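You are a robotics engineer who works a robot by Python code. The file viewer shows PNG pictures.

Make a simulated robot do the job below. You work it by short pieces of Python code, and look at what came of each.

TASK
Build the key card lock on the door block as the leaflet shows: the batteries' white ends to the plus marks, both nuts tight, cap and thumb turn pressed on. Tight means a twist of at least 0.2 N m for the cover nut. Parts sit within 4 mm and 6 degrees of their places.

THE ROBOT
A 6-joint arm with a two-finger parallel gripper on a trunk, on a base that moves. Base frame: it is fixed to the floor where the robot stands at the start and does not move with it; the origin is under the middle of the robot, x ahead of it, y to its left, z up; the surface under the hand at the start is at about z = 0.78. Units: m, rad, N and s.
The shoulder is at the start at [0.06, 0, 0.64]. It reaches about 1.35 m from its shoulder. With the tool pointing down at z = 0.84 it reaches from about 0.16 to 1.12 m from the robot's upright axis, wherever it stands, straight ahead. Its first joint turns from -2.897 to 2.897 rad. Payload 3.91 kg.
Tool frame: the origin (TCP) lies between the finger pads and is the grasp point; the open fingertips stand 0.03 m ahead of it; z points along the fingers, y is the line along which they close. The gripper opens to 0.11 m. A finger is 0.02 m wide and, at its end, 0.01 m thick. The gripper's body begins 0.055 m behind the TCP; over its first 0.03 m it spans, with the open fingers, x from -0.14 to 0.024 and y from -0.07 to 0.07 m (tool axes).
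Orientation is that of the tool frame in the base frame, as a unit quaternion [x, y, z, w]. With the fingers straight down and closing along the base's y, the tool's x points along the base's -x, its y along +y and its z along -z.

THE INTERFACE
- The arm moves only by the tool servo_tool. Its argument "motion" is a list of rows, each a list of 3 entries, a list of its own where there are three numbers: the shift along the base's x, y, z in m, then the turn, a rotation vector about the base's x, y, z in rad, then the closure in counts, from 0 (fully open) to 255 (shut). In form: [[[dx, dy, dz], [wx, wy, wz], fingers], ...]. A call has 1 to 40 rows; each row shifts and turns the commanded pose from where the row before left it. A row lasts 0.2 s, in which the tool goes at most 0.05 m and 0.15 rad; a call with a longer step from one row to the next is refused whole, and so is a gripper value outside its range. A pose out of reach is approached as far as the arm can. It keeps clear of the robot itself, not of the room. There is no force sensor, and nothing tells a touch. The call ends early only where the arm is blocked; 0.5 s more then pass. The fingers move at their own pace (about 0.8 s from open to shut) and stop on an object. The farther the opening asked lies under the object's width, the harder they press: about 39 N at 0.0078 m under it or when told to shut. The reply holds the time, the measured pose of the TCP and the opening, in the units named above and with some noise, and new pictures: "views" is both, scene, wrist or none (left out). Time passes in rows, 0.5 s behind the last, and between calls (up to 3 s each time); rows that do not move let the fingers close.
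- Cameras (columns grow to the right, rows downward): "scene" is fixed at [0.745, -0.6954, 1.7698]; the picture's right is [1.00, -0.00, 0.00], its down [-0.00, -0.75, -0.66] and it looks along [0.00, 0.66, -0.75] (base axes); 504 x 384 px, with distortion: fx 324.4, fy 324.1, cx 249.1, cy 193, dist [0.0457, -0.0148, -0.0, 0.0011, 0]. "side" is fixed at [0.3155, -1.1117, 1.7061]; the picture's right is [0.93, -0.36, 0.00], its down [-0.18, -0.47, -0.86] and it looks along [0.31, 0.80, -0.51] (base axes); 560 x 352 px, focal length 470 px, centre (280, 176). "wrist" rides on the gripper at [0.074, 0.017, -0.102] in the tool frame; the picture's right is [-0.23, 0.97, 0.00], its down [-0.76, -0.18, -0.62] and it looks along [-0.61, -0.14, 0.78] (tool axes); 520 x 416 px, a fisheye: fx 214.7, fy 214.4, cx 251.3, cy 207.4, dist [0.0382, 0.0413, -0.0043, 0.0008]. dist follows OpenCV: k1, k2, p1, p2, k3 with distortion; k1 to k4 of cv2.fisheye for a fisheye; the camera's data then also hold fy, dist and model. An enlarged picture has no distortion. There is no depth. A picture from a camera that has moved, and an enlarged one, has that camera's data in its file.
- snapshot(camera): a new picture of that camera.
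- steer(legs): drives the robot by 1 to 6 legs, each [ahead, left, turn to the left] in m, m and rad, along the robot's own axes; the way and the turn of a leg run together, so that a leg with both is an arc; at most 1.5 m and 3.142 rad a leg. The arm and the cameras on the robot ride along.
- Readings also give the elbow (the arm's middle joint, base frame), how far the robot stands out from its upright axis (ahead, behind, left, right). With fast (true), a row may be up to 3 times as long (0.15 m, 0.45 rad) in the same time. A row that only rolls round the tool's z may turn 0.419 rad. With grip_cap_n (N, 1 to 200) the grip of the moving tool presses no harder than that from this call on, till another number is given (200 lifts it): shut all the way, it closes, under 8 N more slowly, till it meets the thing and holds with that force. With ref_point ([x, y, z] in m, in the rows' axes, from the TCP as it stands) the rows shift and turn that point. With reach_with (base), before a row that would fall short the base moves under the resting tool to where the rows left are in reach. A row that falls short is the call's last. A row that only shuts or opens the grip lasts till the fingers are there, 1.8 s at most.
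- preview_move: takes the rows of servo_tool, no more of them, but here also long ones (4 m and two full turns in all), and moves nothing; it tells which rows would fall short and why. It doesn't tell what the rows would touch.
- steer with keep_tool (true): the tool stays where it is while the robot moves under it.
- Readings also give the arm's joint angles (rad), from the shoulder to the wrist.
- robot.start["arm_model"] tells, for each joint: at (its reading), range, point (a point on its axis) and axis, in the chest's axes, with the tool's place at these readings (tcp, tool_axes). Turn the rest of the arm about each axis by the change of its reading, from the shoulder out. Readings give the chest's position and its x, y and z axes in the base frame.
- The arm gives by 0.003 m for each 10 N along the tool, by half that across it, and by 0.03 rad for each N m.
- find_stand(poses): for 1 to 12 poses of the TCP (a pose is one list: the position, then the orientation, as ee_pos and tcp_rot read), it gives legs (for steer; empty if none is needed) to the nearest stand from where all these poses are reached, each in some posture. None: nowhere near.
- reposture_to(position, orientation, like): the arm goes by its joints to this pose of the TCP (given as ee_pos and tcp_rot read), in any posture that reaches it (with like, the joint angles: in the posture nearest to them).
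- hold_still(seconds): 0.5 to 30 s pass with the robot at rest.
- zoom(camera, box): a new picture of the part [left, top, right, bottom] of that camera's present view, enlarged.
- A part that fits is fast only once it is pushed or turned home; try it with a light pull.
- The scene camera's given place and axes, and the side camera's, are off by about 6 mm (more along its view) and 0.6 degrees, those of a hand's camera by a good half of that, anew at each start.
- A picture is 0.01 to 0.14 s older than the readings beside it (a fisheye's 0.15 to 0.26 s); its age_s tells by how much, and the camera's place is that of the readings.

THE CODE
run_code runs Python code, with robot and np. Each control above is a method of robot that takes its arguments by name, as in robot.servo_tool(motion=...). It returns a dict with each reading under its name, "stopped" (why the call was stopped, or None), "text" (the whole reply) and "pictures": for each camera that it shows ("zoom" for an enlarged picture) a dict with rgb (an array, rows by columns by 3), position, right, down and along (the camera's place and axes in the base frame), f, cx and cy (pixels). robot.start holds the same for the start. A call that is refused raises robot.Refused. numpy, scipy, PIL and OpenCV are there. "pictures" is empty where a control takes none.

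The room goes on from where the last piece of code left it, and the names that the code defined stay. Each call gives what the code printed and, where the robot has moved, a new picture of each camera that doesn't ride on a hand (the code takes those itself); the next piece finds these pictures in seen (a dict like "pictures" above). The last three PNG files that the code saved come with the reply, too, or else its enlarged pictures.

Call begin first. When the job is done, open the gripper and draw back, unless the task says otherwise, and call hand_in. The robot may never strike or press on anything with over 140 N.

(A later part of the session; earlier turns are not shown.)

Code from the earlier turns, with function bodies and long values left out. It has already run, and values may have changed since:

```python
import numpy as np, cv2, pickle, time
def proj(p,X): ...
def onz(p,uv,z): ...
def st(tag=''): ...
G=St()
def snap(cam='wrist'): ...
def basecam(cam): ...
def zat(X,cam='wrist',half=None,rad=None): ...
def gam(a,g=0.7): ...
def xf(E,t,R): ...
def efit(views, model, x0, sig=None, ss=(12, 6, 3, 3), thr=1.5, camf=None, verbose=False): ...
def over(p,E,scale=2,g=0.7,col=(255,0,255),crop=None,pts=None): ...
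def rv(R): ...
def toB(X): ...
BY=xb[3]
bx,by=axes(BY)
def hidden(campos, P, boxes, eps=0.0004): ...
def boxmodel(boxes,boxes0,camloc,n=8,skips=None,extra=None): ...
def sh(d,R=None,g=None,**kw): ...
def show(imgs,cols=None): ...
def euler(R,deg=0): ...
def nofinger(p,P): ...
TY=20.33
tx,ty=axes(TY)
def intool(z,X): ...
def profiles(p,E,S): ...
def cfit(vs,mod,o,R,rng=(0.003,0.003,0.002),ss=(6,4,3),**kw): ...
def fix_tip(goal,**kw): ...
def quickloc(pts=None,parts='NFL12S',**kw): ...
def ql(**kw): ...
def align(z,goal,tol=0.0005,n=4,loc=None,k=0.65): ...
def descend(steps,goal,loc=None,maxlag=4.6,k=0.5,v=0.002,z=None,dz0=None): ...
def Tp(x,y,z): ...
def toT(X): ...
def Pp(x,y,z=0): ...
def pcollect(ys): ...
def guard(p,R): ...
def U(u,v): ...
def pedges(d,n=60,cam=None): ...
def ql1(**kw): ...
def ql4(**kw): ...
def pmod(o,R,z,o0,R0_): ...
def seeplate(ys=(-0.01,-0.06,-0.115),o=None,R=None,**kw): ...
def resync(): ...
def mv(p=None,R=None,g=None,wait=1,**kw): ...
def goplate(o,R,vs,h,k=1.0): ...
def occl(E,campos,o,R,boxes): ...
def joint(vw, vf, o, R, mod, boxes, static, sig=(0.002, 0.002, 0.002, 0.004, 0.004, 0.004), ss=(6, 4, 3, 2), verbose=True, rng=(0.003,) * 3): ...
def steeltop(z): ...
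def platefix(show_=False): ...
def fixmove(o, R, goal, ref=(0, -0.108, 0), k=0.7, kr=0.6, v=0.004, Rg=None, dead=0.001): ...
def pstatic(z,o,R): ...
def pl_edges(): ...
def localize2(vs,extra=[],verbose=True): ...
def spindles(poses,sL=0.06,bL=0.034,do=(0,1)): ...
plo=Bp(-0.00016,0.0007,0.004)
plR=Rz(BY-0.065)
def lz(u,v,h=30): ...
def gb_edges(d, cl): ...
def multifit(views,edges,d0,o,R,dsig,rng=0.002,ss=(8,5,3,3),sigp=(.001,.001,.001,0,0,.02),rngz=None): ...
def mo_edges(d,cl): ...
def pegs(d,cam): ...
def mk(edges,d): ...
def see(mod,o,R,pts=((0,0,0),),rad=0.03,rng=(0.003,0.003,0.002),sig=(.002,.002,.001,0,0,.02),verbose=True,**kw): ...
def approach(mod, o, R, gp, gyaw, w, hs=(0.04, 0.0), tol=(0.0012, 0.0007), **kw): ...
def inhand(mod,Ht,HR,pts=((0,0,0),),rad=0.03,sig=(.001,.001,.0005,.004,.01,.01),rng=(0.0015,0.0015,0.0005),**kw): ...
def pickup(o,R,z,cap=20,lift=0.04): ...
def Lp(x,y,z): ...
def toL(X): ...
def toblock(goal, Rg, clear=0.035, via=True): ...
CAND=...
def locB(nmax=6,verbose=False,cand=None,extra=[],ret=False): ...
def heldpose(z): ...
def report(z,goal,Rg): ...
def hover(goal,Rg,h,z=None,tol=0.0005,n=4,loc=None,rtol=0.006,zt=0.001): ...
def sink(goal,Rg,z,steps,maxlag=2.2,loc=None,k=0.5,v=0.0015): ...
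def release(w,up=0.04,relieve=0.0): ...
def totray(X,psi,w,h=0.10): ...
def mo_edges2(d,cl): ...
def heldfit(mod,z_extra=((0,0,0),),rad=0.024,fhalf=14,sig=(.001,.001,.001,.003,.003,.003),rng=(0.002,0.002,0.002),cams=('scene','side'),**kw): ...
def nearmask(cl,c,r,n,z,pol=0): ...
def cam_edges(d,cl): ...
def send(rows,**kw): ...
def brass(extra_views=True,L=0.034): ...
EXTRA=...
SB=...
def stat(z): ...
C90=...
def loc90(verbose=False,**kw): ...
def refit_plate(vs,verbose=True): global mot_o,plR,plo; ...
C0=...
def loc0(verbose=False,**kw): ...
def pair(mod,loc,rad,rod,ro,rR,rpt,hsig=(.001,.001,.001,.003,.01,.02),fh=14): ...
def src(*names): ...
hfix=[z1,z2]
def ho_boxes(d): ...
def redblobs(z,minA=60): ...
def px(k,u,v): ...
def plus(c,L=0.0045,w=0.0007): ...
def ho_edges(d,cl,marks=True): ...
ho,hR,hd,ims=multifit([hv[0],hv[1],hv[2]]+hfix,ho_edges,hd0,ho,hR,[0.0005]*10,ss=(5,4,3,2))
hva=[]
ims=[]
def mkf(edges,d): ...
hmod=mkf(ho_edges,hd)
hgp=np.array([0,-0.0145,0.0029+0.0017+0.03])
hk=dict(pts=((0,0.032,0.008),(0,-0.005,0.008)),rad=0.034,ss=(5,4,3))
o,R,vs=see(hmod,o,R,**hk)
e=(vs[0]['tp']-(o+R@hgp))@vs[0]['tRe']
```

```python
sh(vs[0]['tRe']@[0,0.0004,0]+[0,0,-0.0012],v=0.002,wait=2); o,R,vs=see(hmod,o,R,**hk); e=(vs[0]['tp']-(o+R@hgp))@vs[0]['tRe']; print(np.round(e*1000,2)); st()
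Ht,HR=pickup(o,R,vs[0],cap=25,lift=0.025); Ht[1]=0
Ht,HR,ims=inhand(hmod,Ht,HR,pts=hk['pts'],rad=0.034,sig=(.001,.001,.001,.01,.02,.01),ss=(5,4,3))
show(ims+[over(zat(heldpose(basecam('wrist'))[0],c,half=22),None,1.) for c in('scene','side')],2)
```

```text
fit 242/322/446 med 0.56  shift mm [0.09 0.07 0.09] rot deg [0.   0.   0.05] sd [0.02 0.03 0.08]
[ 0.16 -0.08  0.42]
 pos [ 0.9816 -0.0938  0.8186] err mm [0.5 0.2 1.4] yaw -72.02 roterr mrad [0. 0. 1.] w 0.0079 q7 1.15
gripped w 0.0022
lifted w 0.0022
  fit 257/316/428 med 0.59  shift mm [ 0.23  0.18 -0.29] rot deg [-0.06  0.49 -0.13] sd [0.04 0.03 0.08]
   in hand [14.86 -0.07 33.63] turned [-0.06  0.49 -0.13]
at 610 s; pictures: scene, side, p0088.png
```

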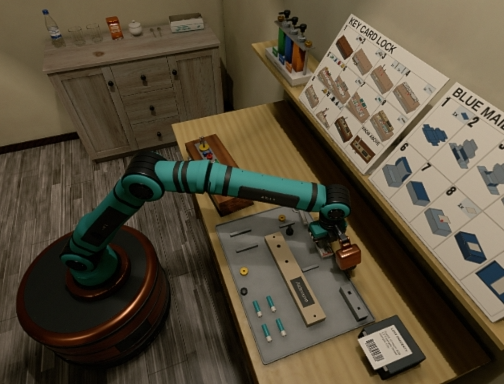

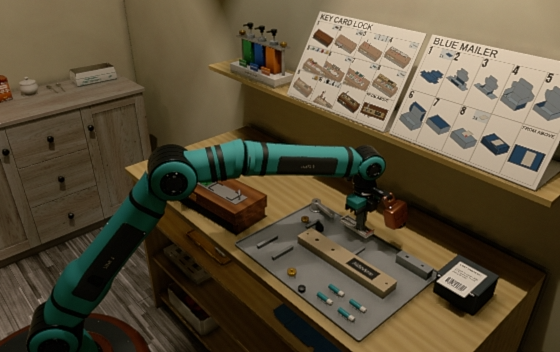

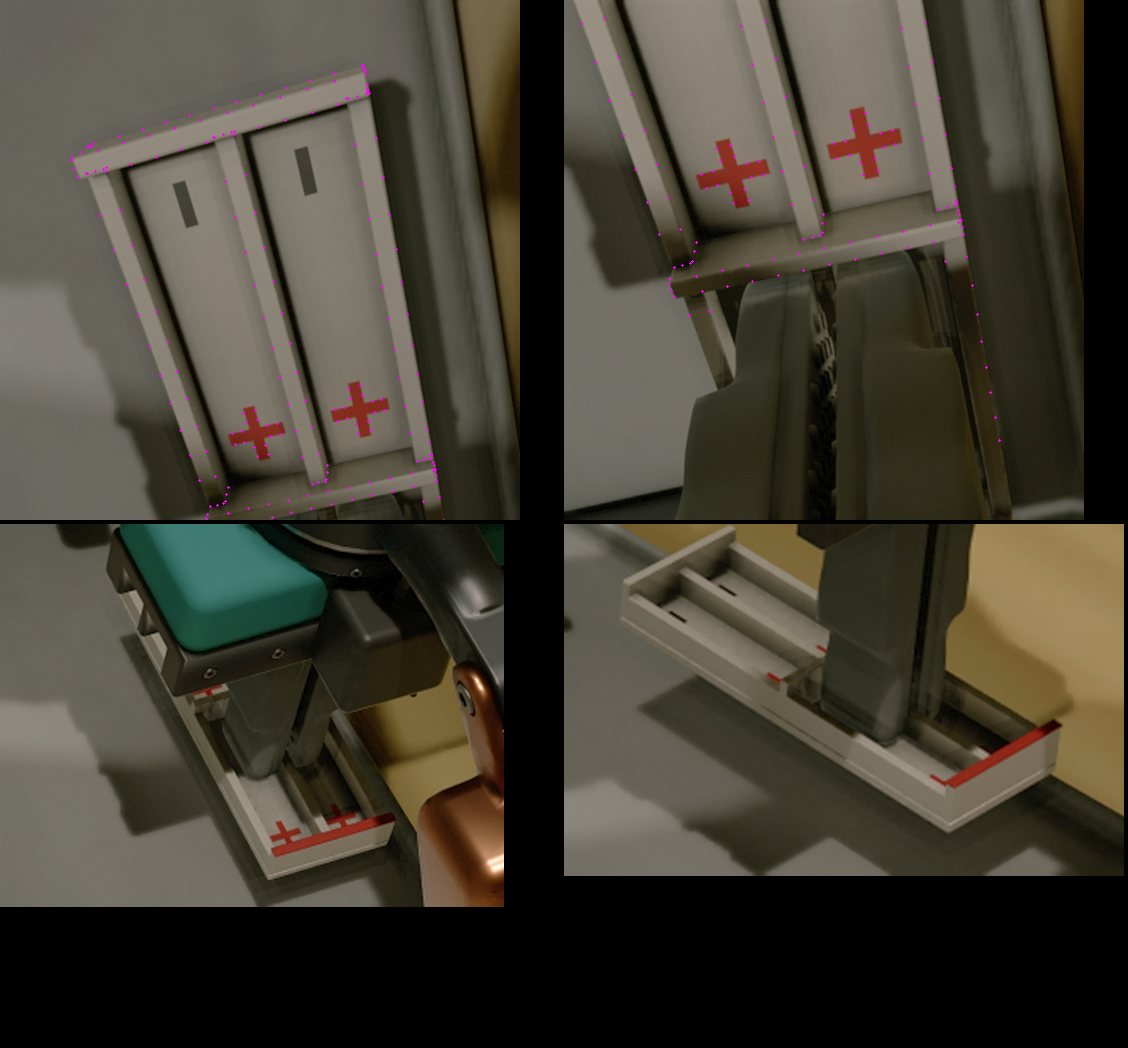

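```python
resync(); G.tR=G.cR.copy()
mv(G.pos+[0,0,0.045],v=0.02); mv(G.pos-0.11*tx+[0,0,0.03],v=0.03)
G.heldbox=[([-0.0195,-0.055,0],[0.0195,0.055,0.0136])]
hgoal=Lp(0,-0.186,0); hRg=plR.copy()
toblock(hgoal,hRg,clear=0.05); st()
print(CAND); print(C90); print(C0)
w_=snap('wrist'); show([over(w_,stat(w_),2.2)]+[over(zat(hgoal+[0,0,0.02],c,half=36),None,1.5) for c in('scene','side')],2)
```

```text
mv: off by [-3.2  4.   0.2] - resync
 pos [0.627  0.1651 0.9566] err mm [-2.5 -1.7  3.1] yaw -63.60 roterr mrad [-3.  2. -5.] w 0.0022 q7 1.39
[((0, 0.045, 0.004), 30), ((0, -0.258, 0.004), 30), ((-0.06, 0.082, 0), 30), ((-0.06, -0.298, 0), 30), ((0.085, 0.082, 0), 30), ((0.085, -0.298, 0), 30), ((-0.045, -0.03, 0), 36), ((-0.045, -0.19, 0), 36), ((0.085, -0.03, 0), 30), ((0.085, -0.19, 0), 30), ((0.026, -0.1, 0.004), 30), ((-0.026, -0.1, 0.004), 30)]
[((0, 0, 0.004), 26), ((0, -0.0365, 0.02), 24), ((0, -0.064, 0.004), 24), ((0, 0.045, 0.004), 30), ((-0.065, -0.07, -0.005), 32), ((0.085, -0.03, 0), 30), ((-0.05, 0.02, 0), 30), ((0.026, -0.15, 0.004), 30)]
[((0, 0.045, 0.004), 30), ((-0.06, 0.082, 0), 30), ((0.085, 0.082, 0), 30), ((0, 0.005, 0.004), 26), ((-0.065, -0.07, -0.005), 32), ((0.085, -0.03, 0), 30)]
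at 621 s; pictures: scene, side, p0089.png
```

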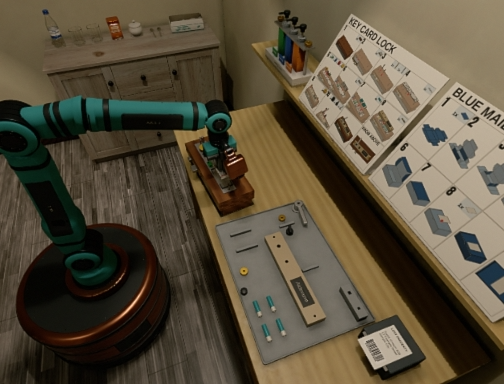

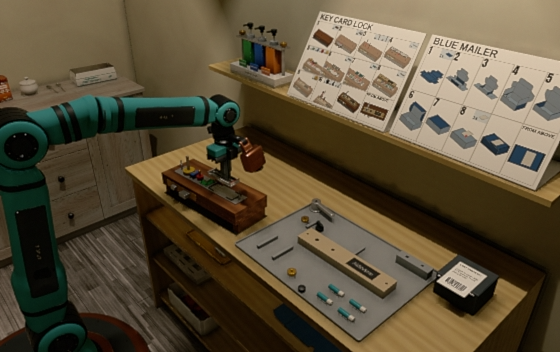

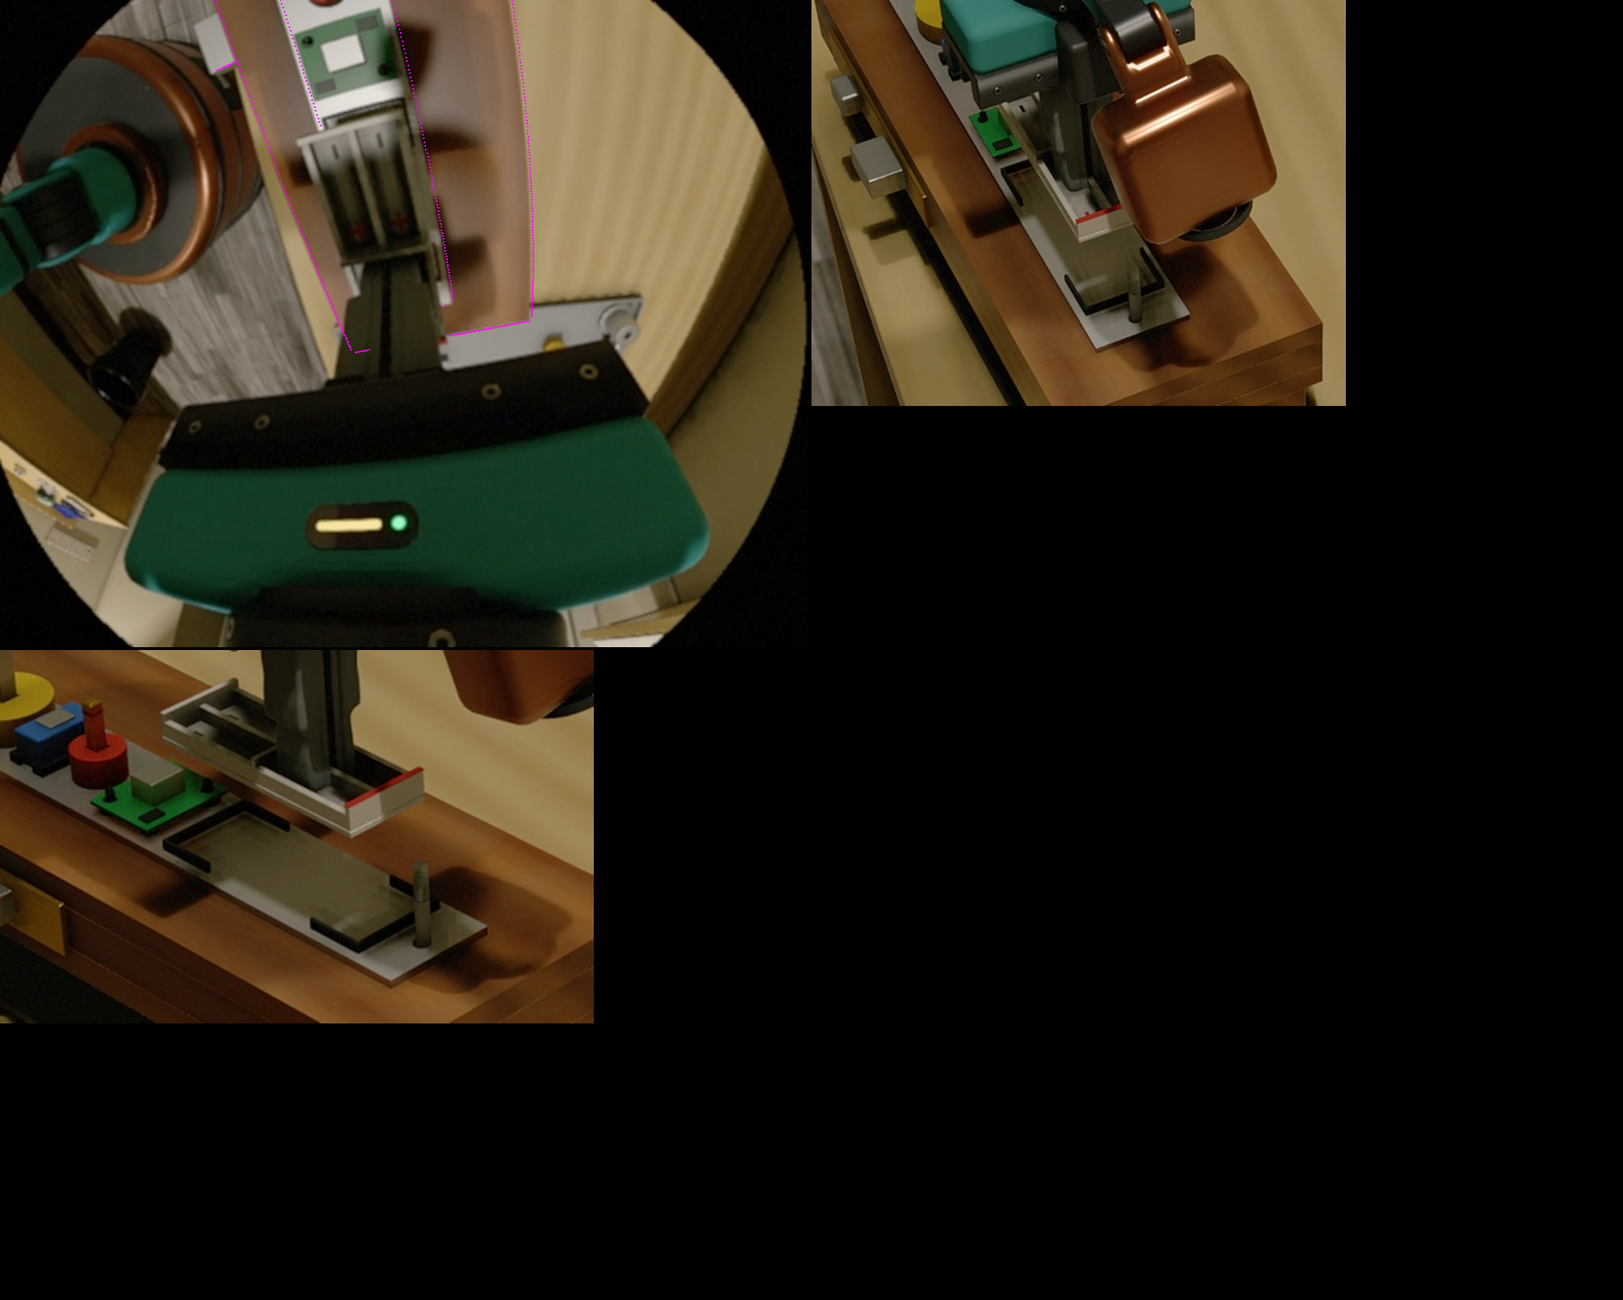

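```python
def br_boxes(d):
    a,yn,ys,t,h,l=d[:6]
    return [([-a-t,yn,0],[a+t,yn+t,h]),([-a-t,yn-l,0],[-a,yn,h]),([a,yn-l,0],[a+t,yn,h]),([-a-t,ys-t,0],[a+t,ys,h]),([-a-t,ys,0],[-a,ys+l,h]),([a,ys,0],[a+t,ys+l,h])]
bd0=np.array([0.0204,-0.130,-0.242,0.002,0.005,0.024])
def br_edges(d,cl):
    # outlines of the black pieces only
    return boxmodel(br_boxes(d),br_boxes(bd0),cl,n=12,skips=[(),('Y',),('Y',),(),('y',),('y',)])
CH=[((0,-0.105,0.004),36),((-0.065,-0.09,-0.005),32),((0.085,-0.298,0),30),((0.085,-0.14,0),30),((0.026,-0.24,0.004),28),((-0.045,-0.2,0),36),((0.026,-0.17,0.004),28)]
def locH(verbose=False,**kw): return locB(cand=CH,nmax=7,verbose=verbose,**kw)
sh(-0.05*bx+[0,0,0.01],v=0.02,wait=2)
vs,ex=locH(True,ret=True,extra=[zat(Lp(0,-0.14,0),rad=0.034),zat(Lp(0,-0.235,0),rad=0.034)])
BV=ex+[zat(Lp(0,y,0),c,half=16) for c in('scene','side') for y in(-0.14,-0.235)]
def bm_(d,z):
    E=xf(br_edges(d,toL(z['position'])),plo,plR); E0=xf(br_edges(bd0,toL(z['position'])),plo,plR)
    o,R=heldpose(vs[0]); k=~hidden((z['position']-o)@R,(E0[:,:3]-o)@R,G.heldbox,eps=-0.001)&nofinger(z,E0[:,:3])
    return E[k]
show([over(z,bm_(bd0,z),1.1) for z in BV],3)
```

```text
loc 321/325 med 0.13 corr [ 0.44  0.92  0.51  0.86 -0.03 -1.27] tool in B [ -50.43 -201.4    98.51] [ -0.28  -0.03 -90.19]
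at 622 s; pictures: scene, side, p0090.png
```

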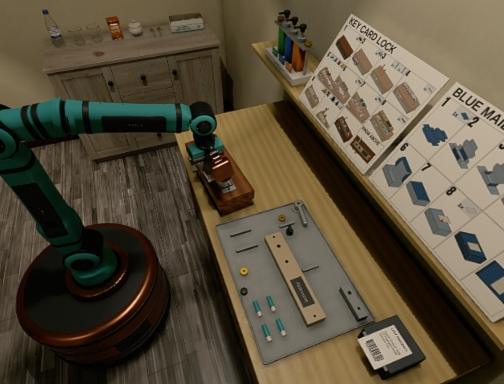

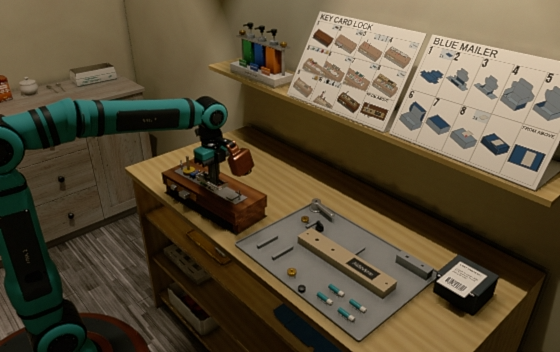

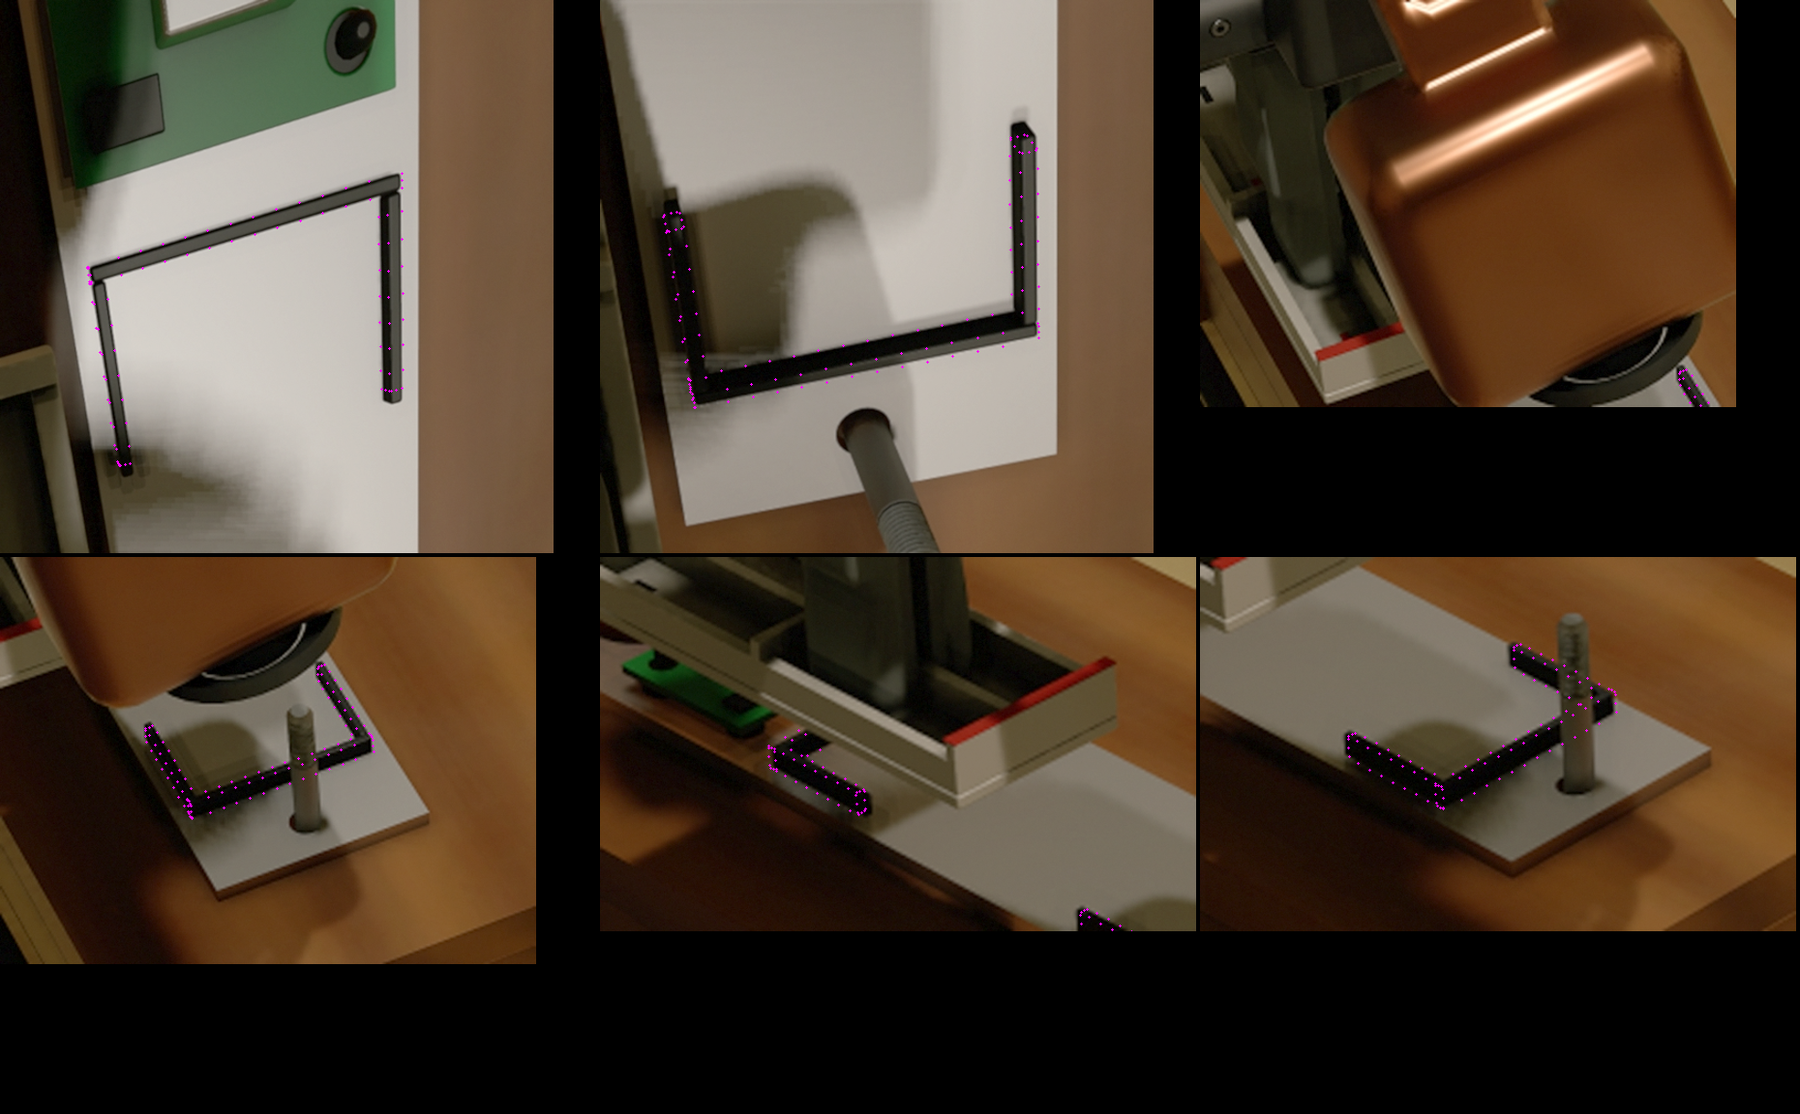

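```python
U_=[BV[i] for i in(0,1,3,4,5)]
x,info=efit(U_,lambda x,k:bm_(x[:6],U_[k])+np.r_[x[6]*bx,0,0,0,0],np.r_[bd0,0],[.0005,.0008,.0008,.0004,.0006,.002,.0005],ss=(8,5,3,3),verbose=True)
bd=x[:6]; print(np.round(x*1000,2),np.round(info['sd']*1000,2))
hgoal=Lp(x[6],(bd[1]+bd[2])/2,0); print('goal',np.round(toB(hgoal)*1000,2),'inner len',(bd[1]-bd[2])*1000)
bdx=x[6]
def brk(z):
    E=xf(br_edges(bd,toL(z['position'])),plo+bdx*bx,plR); return E
EXTRA['brk']=brk
sh(0.05*bx,v=0.02,wait=0); sh([0,0,-0.035],v=0.012,wait=2)
z=hover(hgoal,hRg,0.014,loc=locH,n=2)
z,Ht,HR,ims=None,Ht,HR,None
```

```text
fit inl 335/430/845 med 0.32 px
[  20.5  -129.87 -241.96    1.68    4.73   25.72    0.06] [0.02 0.03 0.03 0.03 0.03 0.05 0.02]
goal [  -0.36 -185.3     4.  ] inner len 112.08821556265438
  loc 246/278 med 0.16 corr [ 0.22  1.08  0.66  0.24  1.03 -0.58] tool in B [  -1.26 -201.79   64.31] [  0.18  -0.19 -90.23]
   part-goal [-0.77 -1.63 26.69] rot [ 0.56 -0.2  -0.22] lag 3.7
   part-goal [ 1.08 -2.01 13.59] rot [ 0.12  0.07 -0.23] lag 3.3
   part-goal [-0.07 -0.07 13.49] rot [ 0.14  0.12 -0.22] lag 2.9
at 628 s; pictures: scene, side, 1645_zoom.png, 1646_zoom.png, 1647_zoom.png
```

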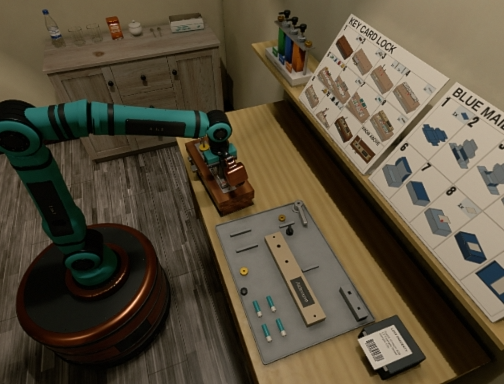

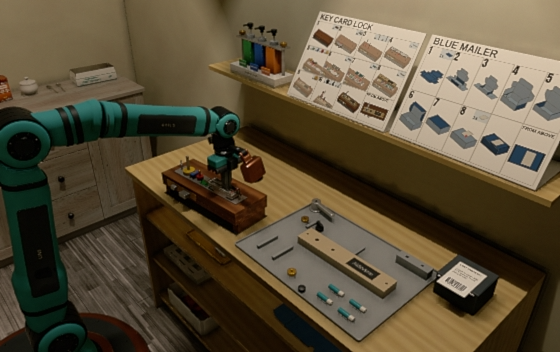

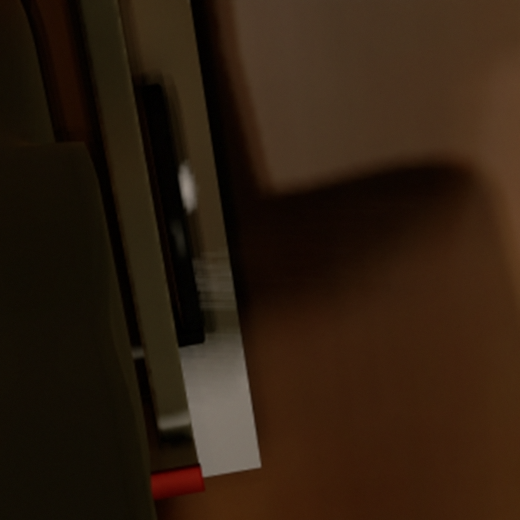

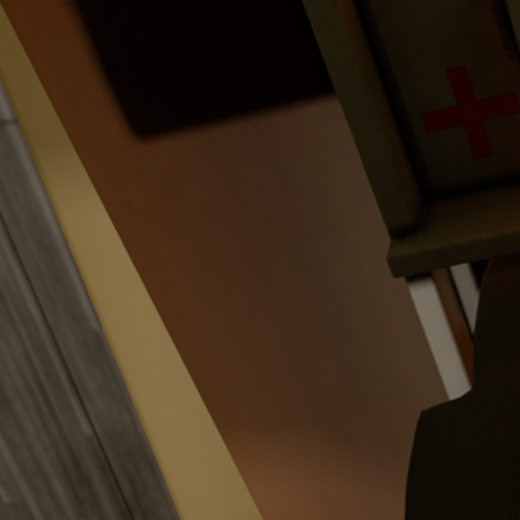

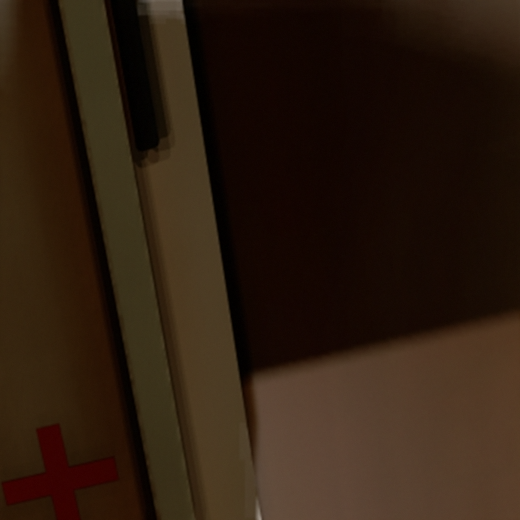

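```python
def heldfit2(mod,loc,pts,rad,fpts,fhalf=16,sig=(.001,.001,.001,.004,.004,.005),rng=(0.002,)*3,cams=('scene','side'),sc=1,**kw):
    b=basecam('wrist'); o,R=heldpose(b)
    ex=[zat(o+R@np.array(q,float),rad=rad) for q in pts]
    vs,ex=loc(True,ret=True,extra=ex); z=vs[0]; o,R=heldpose(z)
    V=ex+[zat(o+R@np.array(q,float),c,half=fhalf) for c in cams for q in fpts]
    o,R,info=cfit(V,mod,o,R,rng=rng,sig=sig,**kw); H=intool(z,o); print('   in hand',np.round(H*1000,2),np.round(np.degrees(rv(z['tRe'].T@R@HR.T)),2))
    return z,H,z['tRe'].T@R,[over(v,np.vstack([mod(o,R,v,o,R)]),sc) for v in V]
z,H_,HR_,ims=heldfit2(hmod,locH,((0,0.04,0.008),(0,-0.005,0.008)),0.034,((0,0.03,0.005),(0,-0.035,0.005)),ss=(5,4,3))
print(Ht); Ht,HR=H_,HR_; report(z,hgoal,hRg); show(ims,3)
```

```text
loc 231/256 med 0.14 corr [ 0.56  1.49 -0.12 -0.13  0.99 -0.07] tool in B [  -0.37 -199.98   51.22] [ -0.4   -0.27 -90.22]
  fit 376/536/1642 med 0.55  shift mm [ 0.01 -0.    0.07] rot deg [-0.38 -0.43  0.11] sd [0.02 0.02 0.03]
   in hand [14.86 -0.06 33.55] [-0.21 -0.53 -0.11]
[ 0.0149 -0.0001  0.0336]
   part-goal [-0.06 -0.08 13.56] rot [-0.39 -0.1  -0.11] lag 2.9
at 628 s; pictures: p0091.png
```

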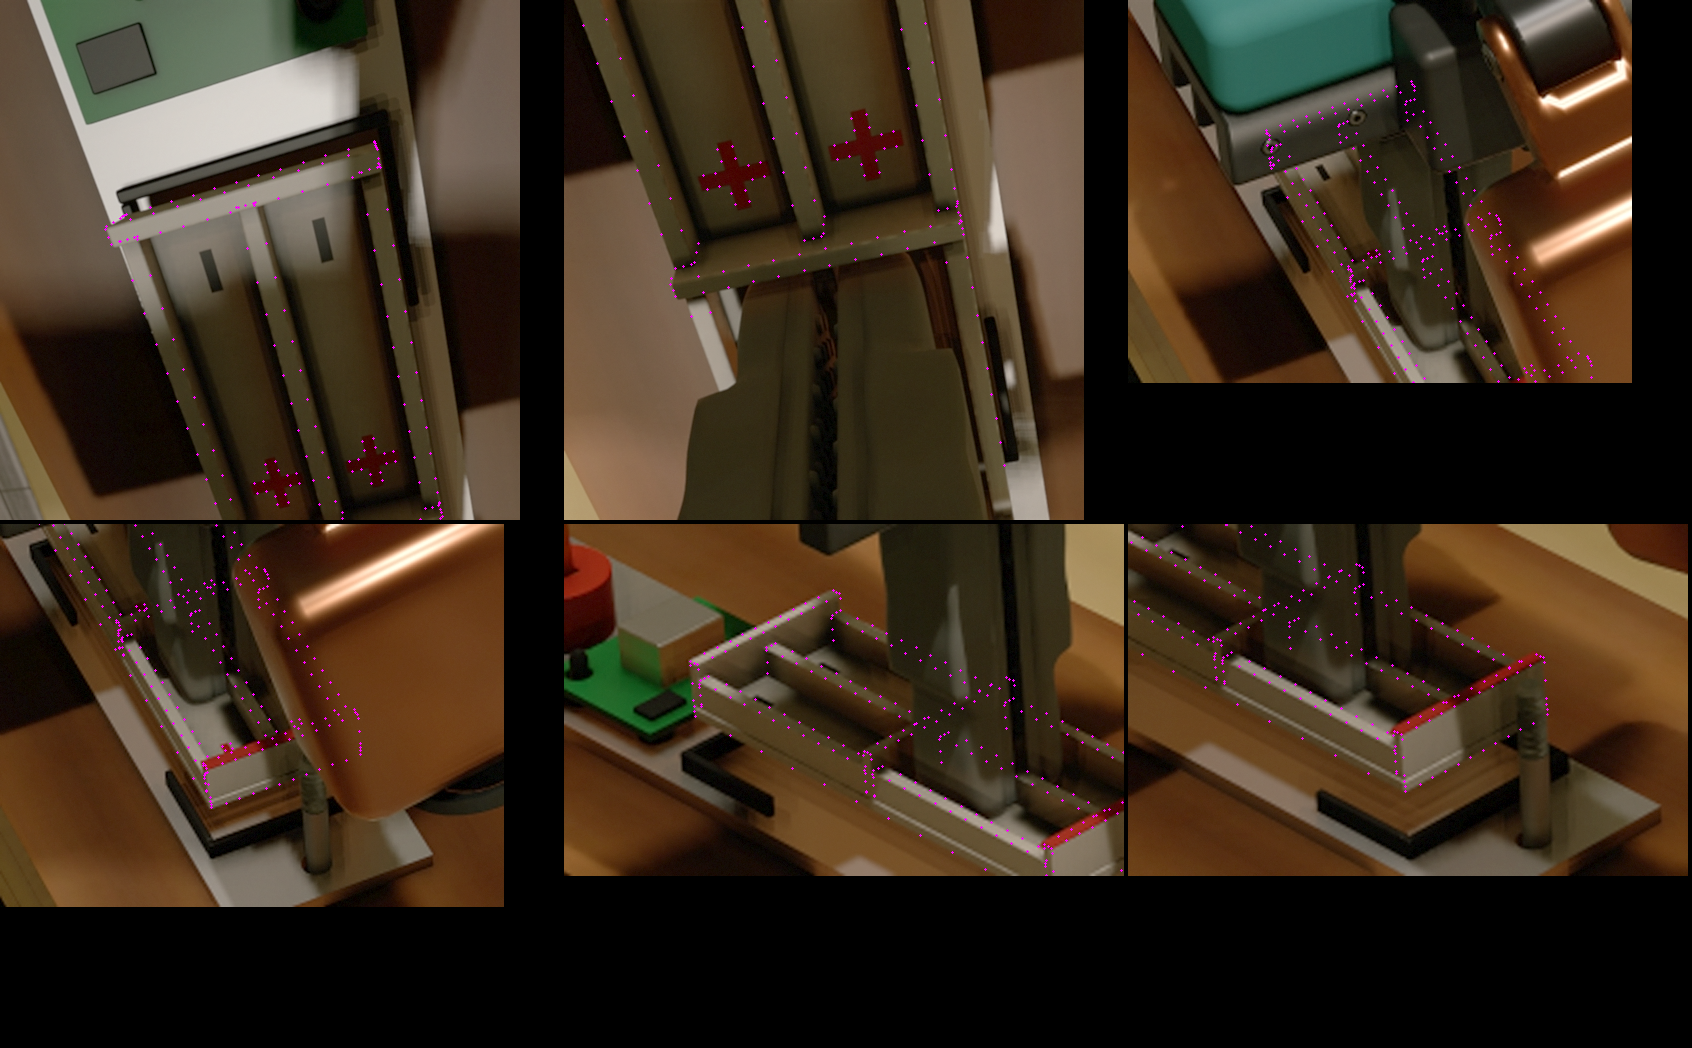

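```python
z=sink(hgoal,hRg,z,[0.004,0.003],loc=locH)
z=hover(hgoal,hRg,0.0065,z=z,loc=locH,n=3,tol=0.0005,zt=0.0012)
z=sink(hgoal,hRg,z,[0.003,0.002,0.002],loc=locH)
show([over(zat(hgoal+by*y,c,half=16),None,1.3) for c in('scene','side') for y in(0.035,-0.04)],2)
```

```text
part-goal [-0.78 -0.11 10.04] rot [-0.42 -0.14 -0.1 ] lag 3.4
   part-goal [-0.5   0.9   7.07] rot [-0.42 -0.12 -0.08] lag 3.5
   part-goal [-0.5   0.9   7.07] rot [-0.42 -0.12 -0.08] lag 3.5
   part-goal [0.26 0.45 5.88] rot [-0.38 -0.14 -0.12] lag 2.9
   part-goal [-0.16  0.02  4.22] rot [-0.42 -0.15 -0.09] lag 4.3
   part-goal [ 0.49 -0.4   0.71] rot [-0.3  -0.13 -0.11] lag 2.7
   part-goal [0.38 0.12 0.46] rot [-0.07 -0.23 -0.15] lag 4.4
at 634 s; pictures: scene, side, p0092.png
```

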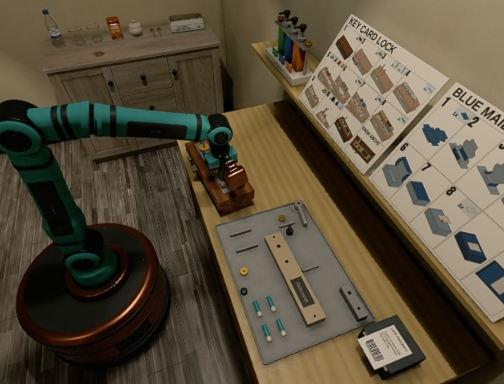

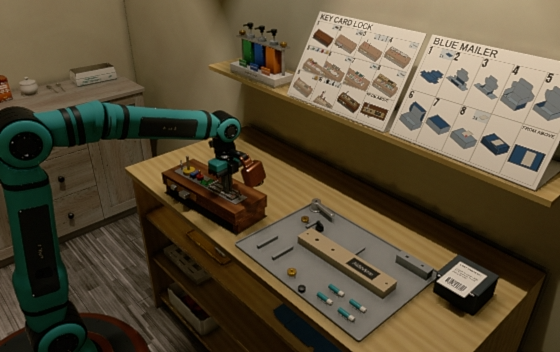

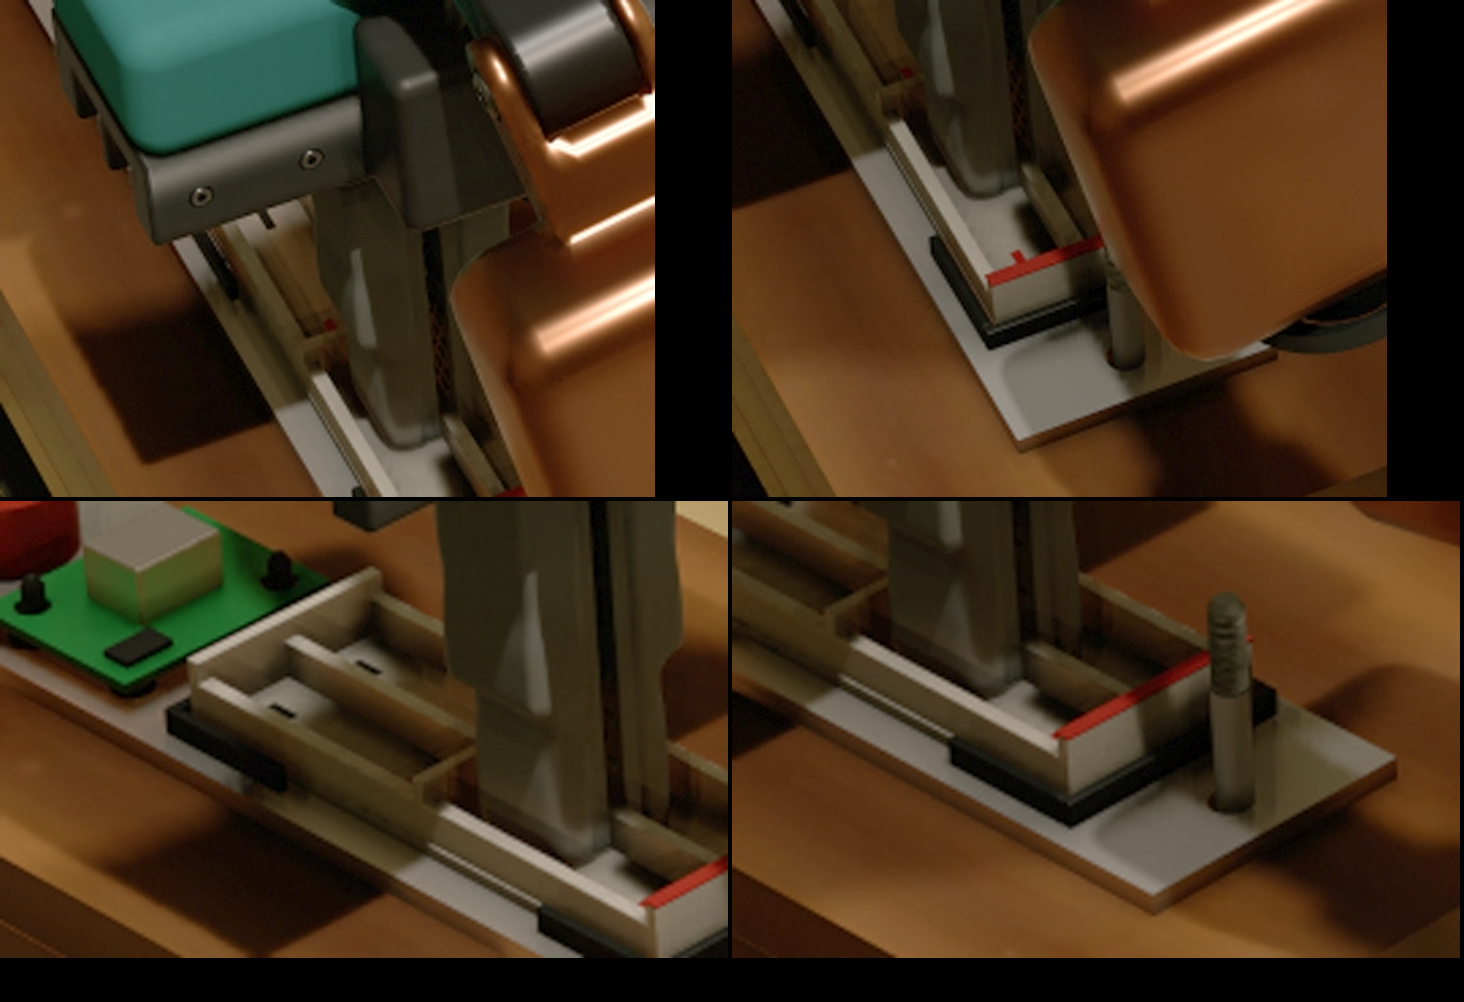

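```python
z=sink(hgoal,hRg,z,[0.001],loc=locH,k=0)
release(0.0075,up=0.05,relieve=0.0015); G.heldbox=None
SB.append((list(toB(hgoal)+[-0.020,-0.0555,0]),list(toB(hgoal)+[0.020,0.0555,0.0136])))
vs,ex=locH(True,ret=True,extra=[zat(hgoal+by*y,rad=0.036) for y in(0.03,-0.03)])
V=ex+[zat(hgoal+by*y,c,half=16) for c in('scene','side') for y in(0.03,-0.035)]
hoB,hRB,info=cfit(V,hmod,hgoal,hRg,rng=(.0015,.0015,.0015),sig=(.001,.001,.001,.01,.01,.01),ss=(5,4,3)); print(np.round(toB(hoB)*1000,2),euler(hRB,BY))
show([over(v,hmod(hoB,hRB,v,hoB,hRB),1) for v in V],3)
```

```text
part-goal [0.44 0.39 0.43] rot [-0.05 -0.2  -0.11] lag 5.4
  loc 351/371 med 0.16 corr [-0.2   0.63 -0.27 -0.49  0.05 -0.15] tool in B [  -1.07 -200.79   86.43] [ -0.11  -0.04 -90.26]
  fit 714/944/1722 med 0.48  shift mm [ 0.01 -0.17  0.09] rot deg [ 0.05 -0.11 -0.33] sd [0.02 0.02 0.02]
[  -0.87 -185.23    4.34] [-0.01 -0.12 -0.32]
at 639 s; pictures: scene, side, p0093.png
```

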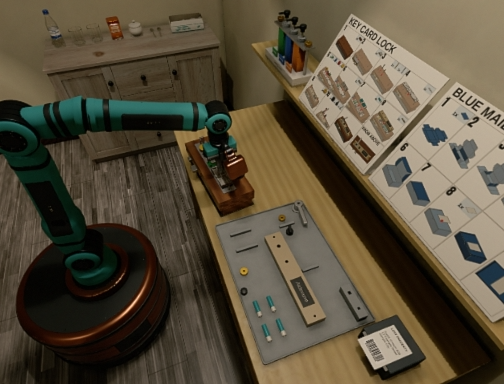

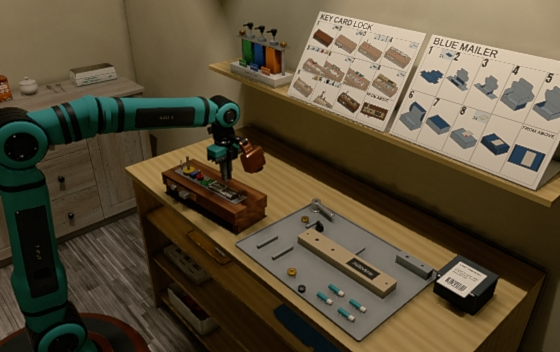

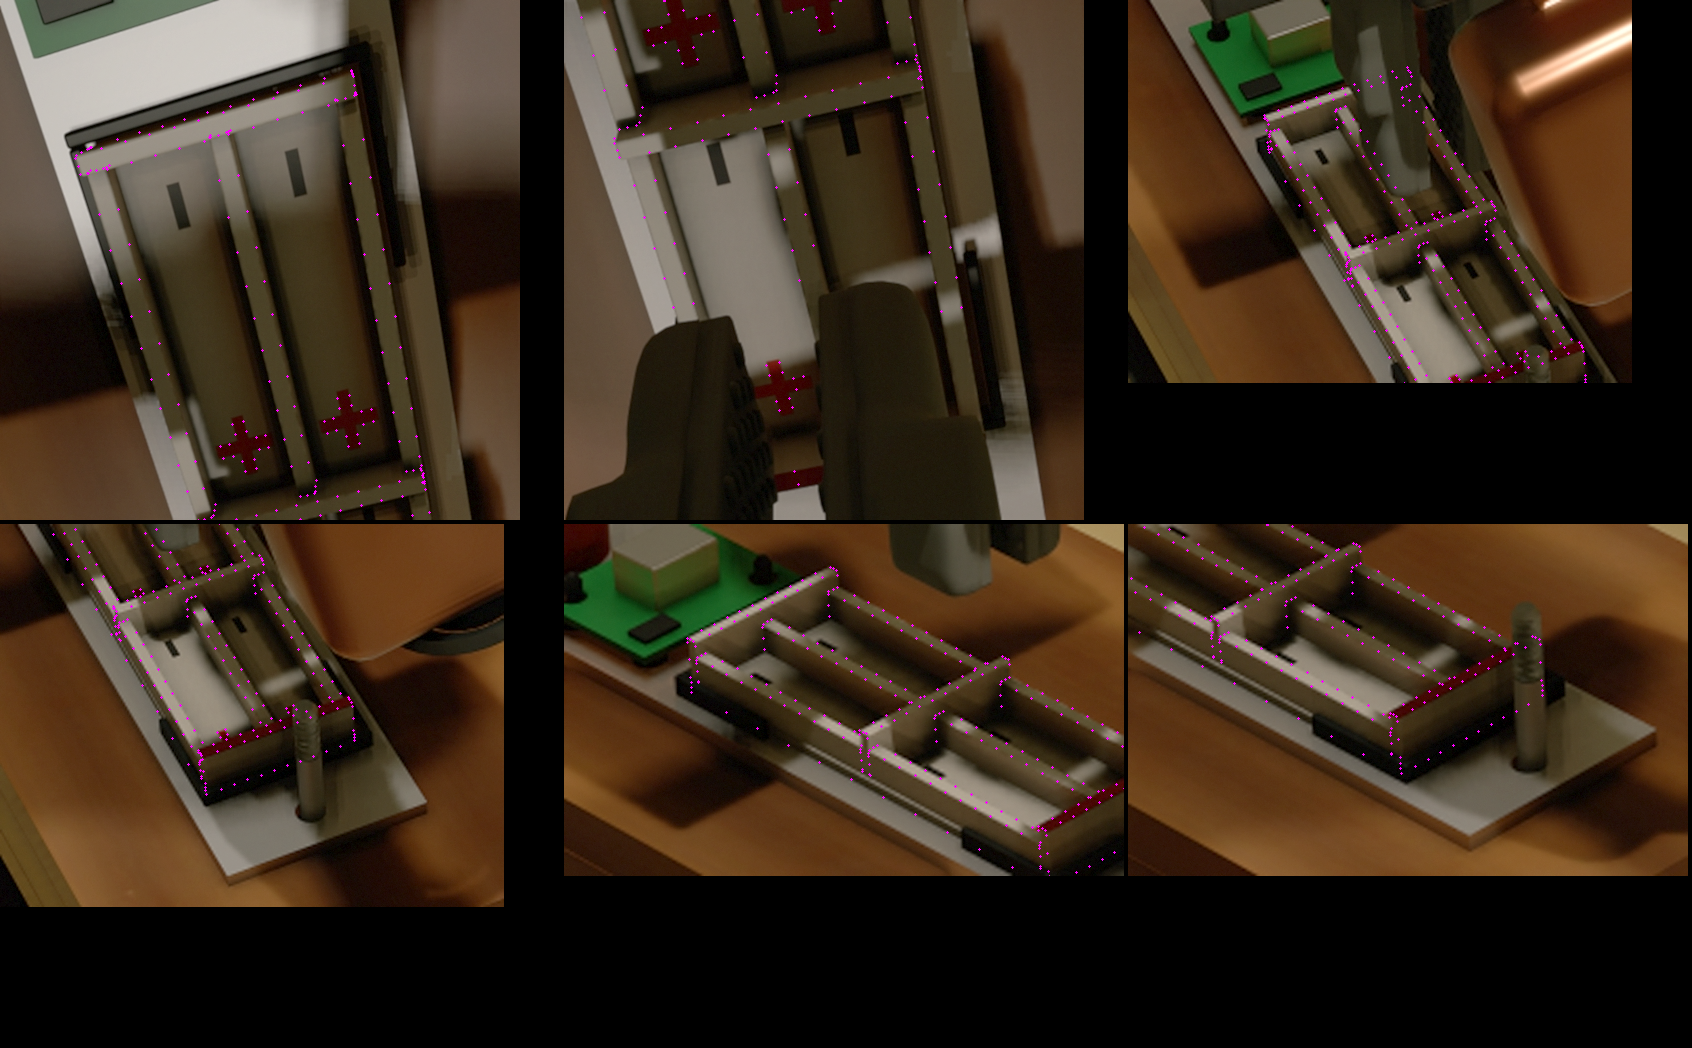

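```python
sB=snap('scene')
bat0=[onz(sB,uv,0.794) for uv in((257,308),(271,304),(266,332),(280,327))]
print([np.round(toT(b)*1000) for b in bat0])
bc=np.mean(bat0,0)
bfix=[[zat(b,c,half=16) for c in('scene','side')] for b in bat0]
totray(bc+0.0*ty,TY-90,0.05,h=0.085); sh([0,0,0],wait=2); st()
bv=[[zat(b,rad=0.034)] for b in bat0]
show([over(v[0],None,0.85) for v in bv]+[over(v[0],None,0.85) for v in bfix]+[over(v[1],None,0.78) for v in bfix],4)
```

```text
[array([ -58., -258.,  794.]), array([ -13., -261.,  794.]), array([ -58., -333.,  794.]), array([ -14., -334.,  794.])]
mv: off by [2.  3.5 0.9] - resync
mv: off by [ 0.2  0.4 -5. ] - resync
mv: off by [-3.1 -4.9  1.8] - resync
 pos [ 0.7913 -0.3302  0.8804] err mm [1.8 0.1 3.4] yaw -69.64 roterr mrad [-2.  1.  1.] w 0.0501 q7 0.79
at 650 s; pictures: scene, side, p0094.png
```

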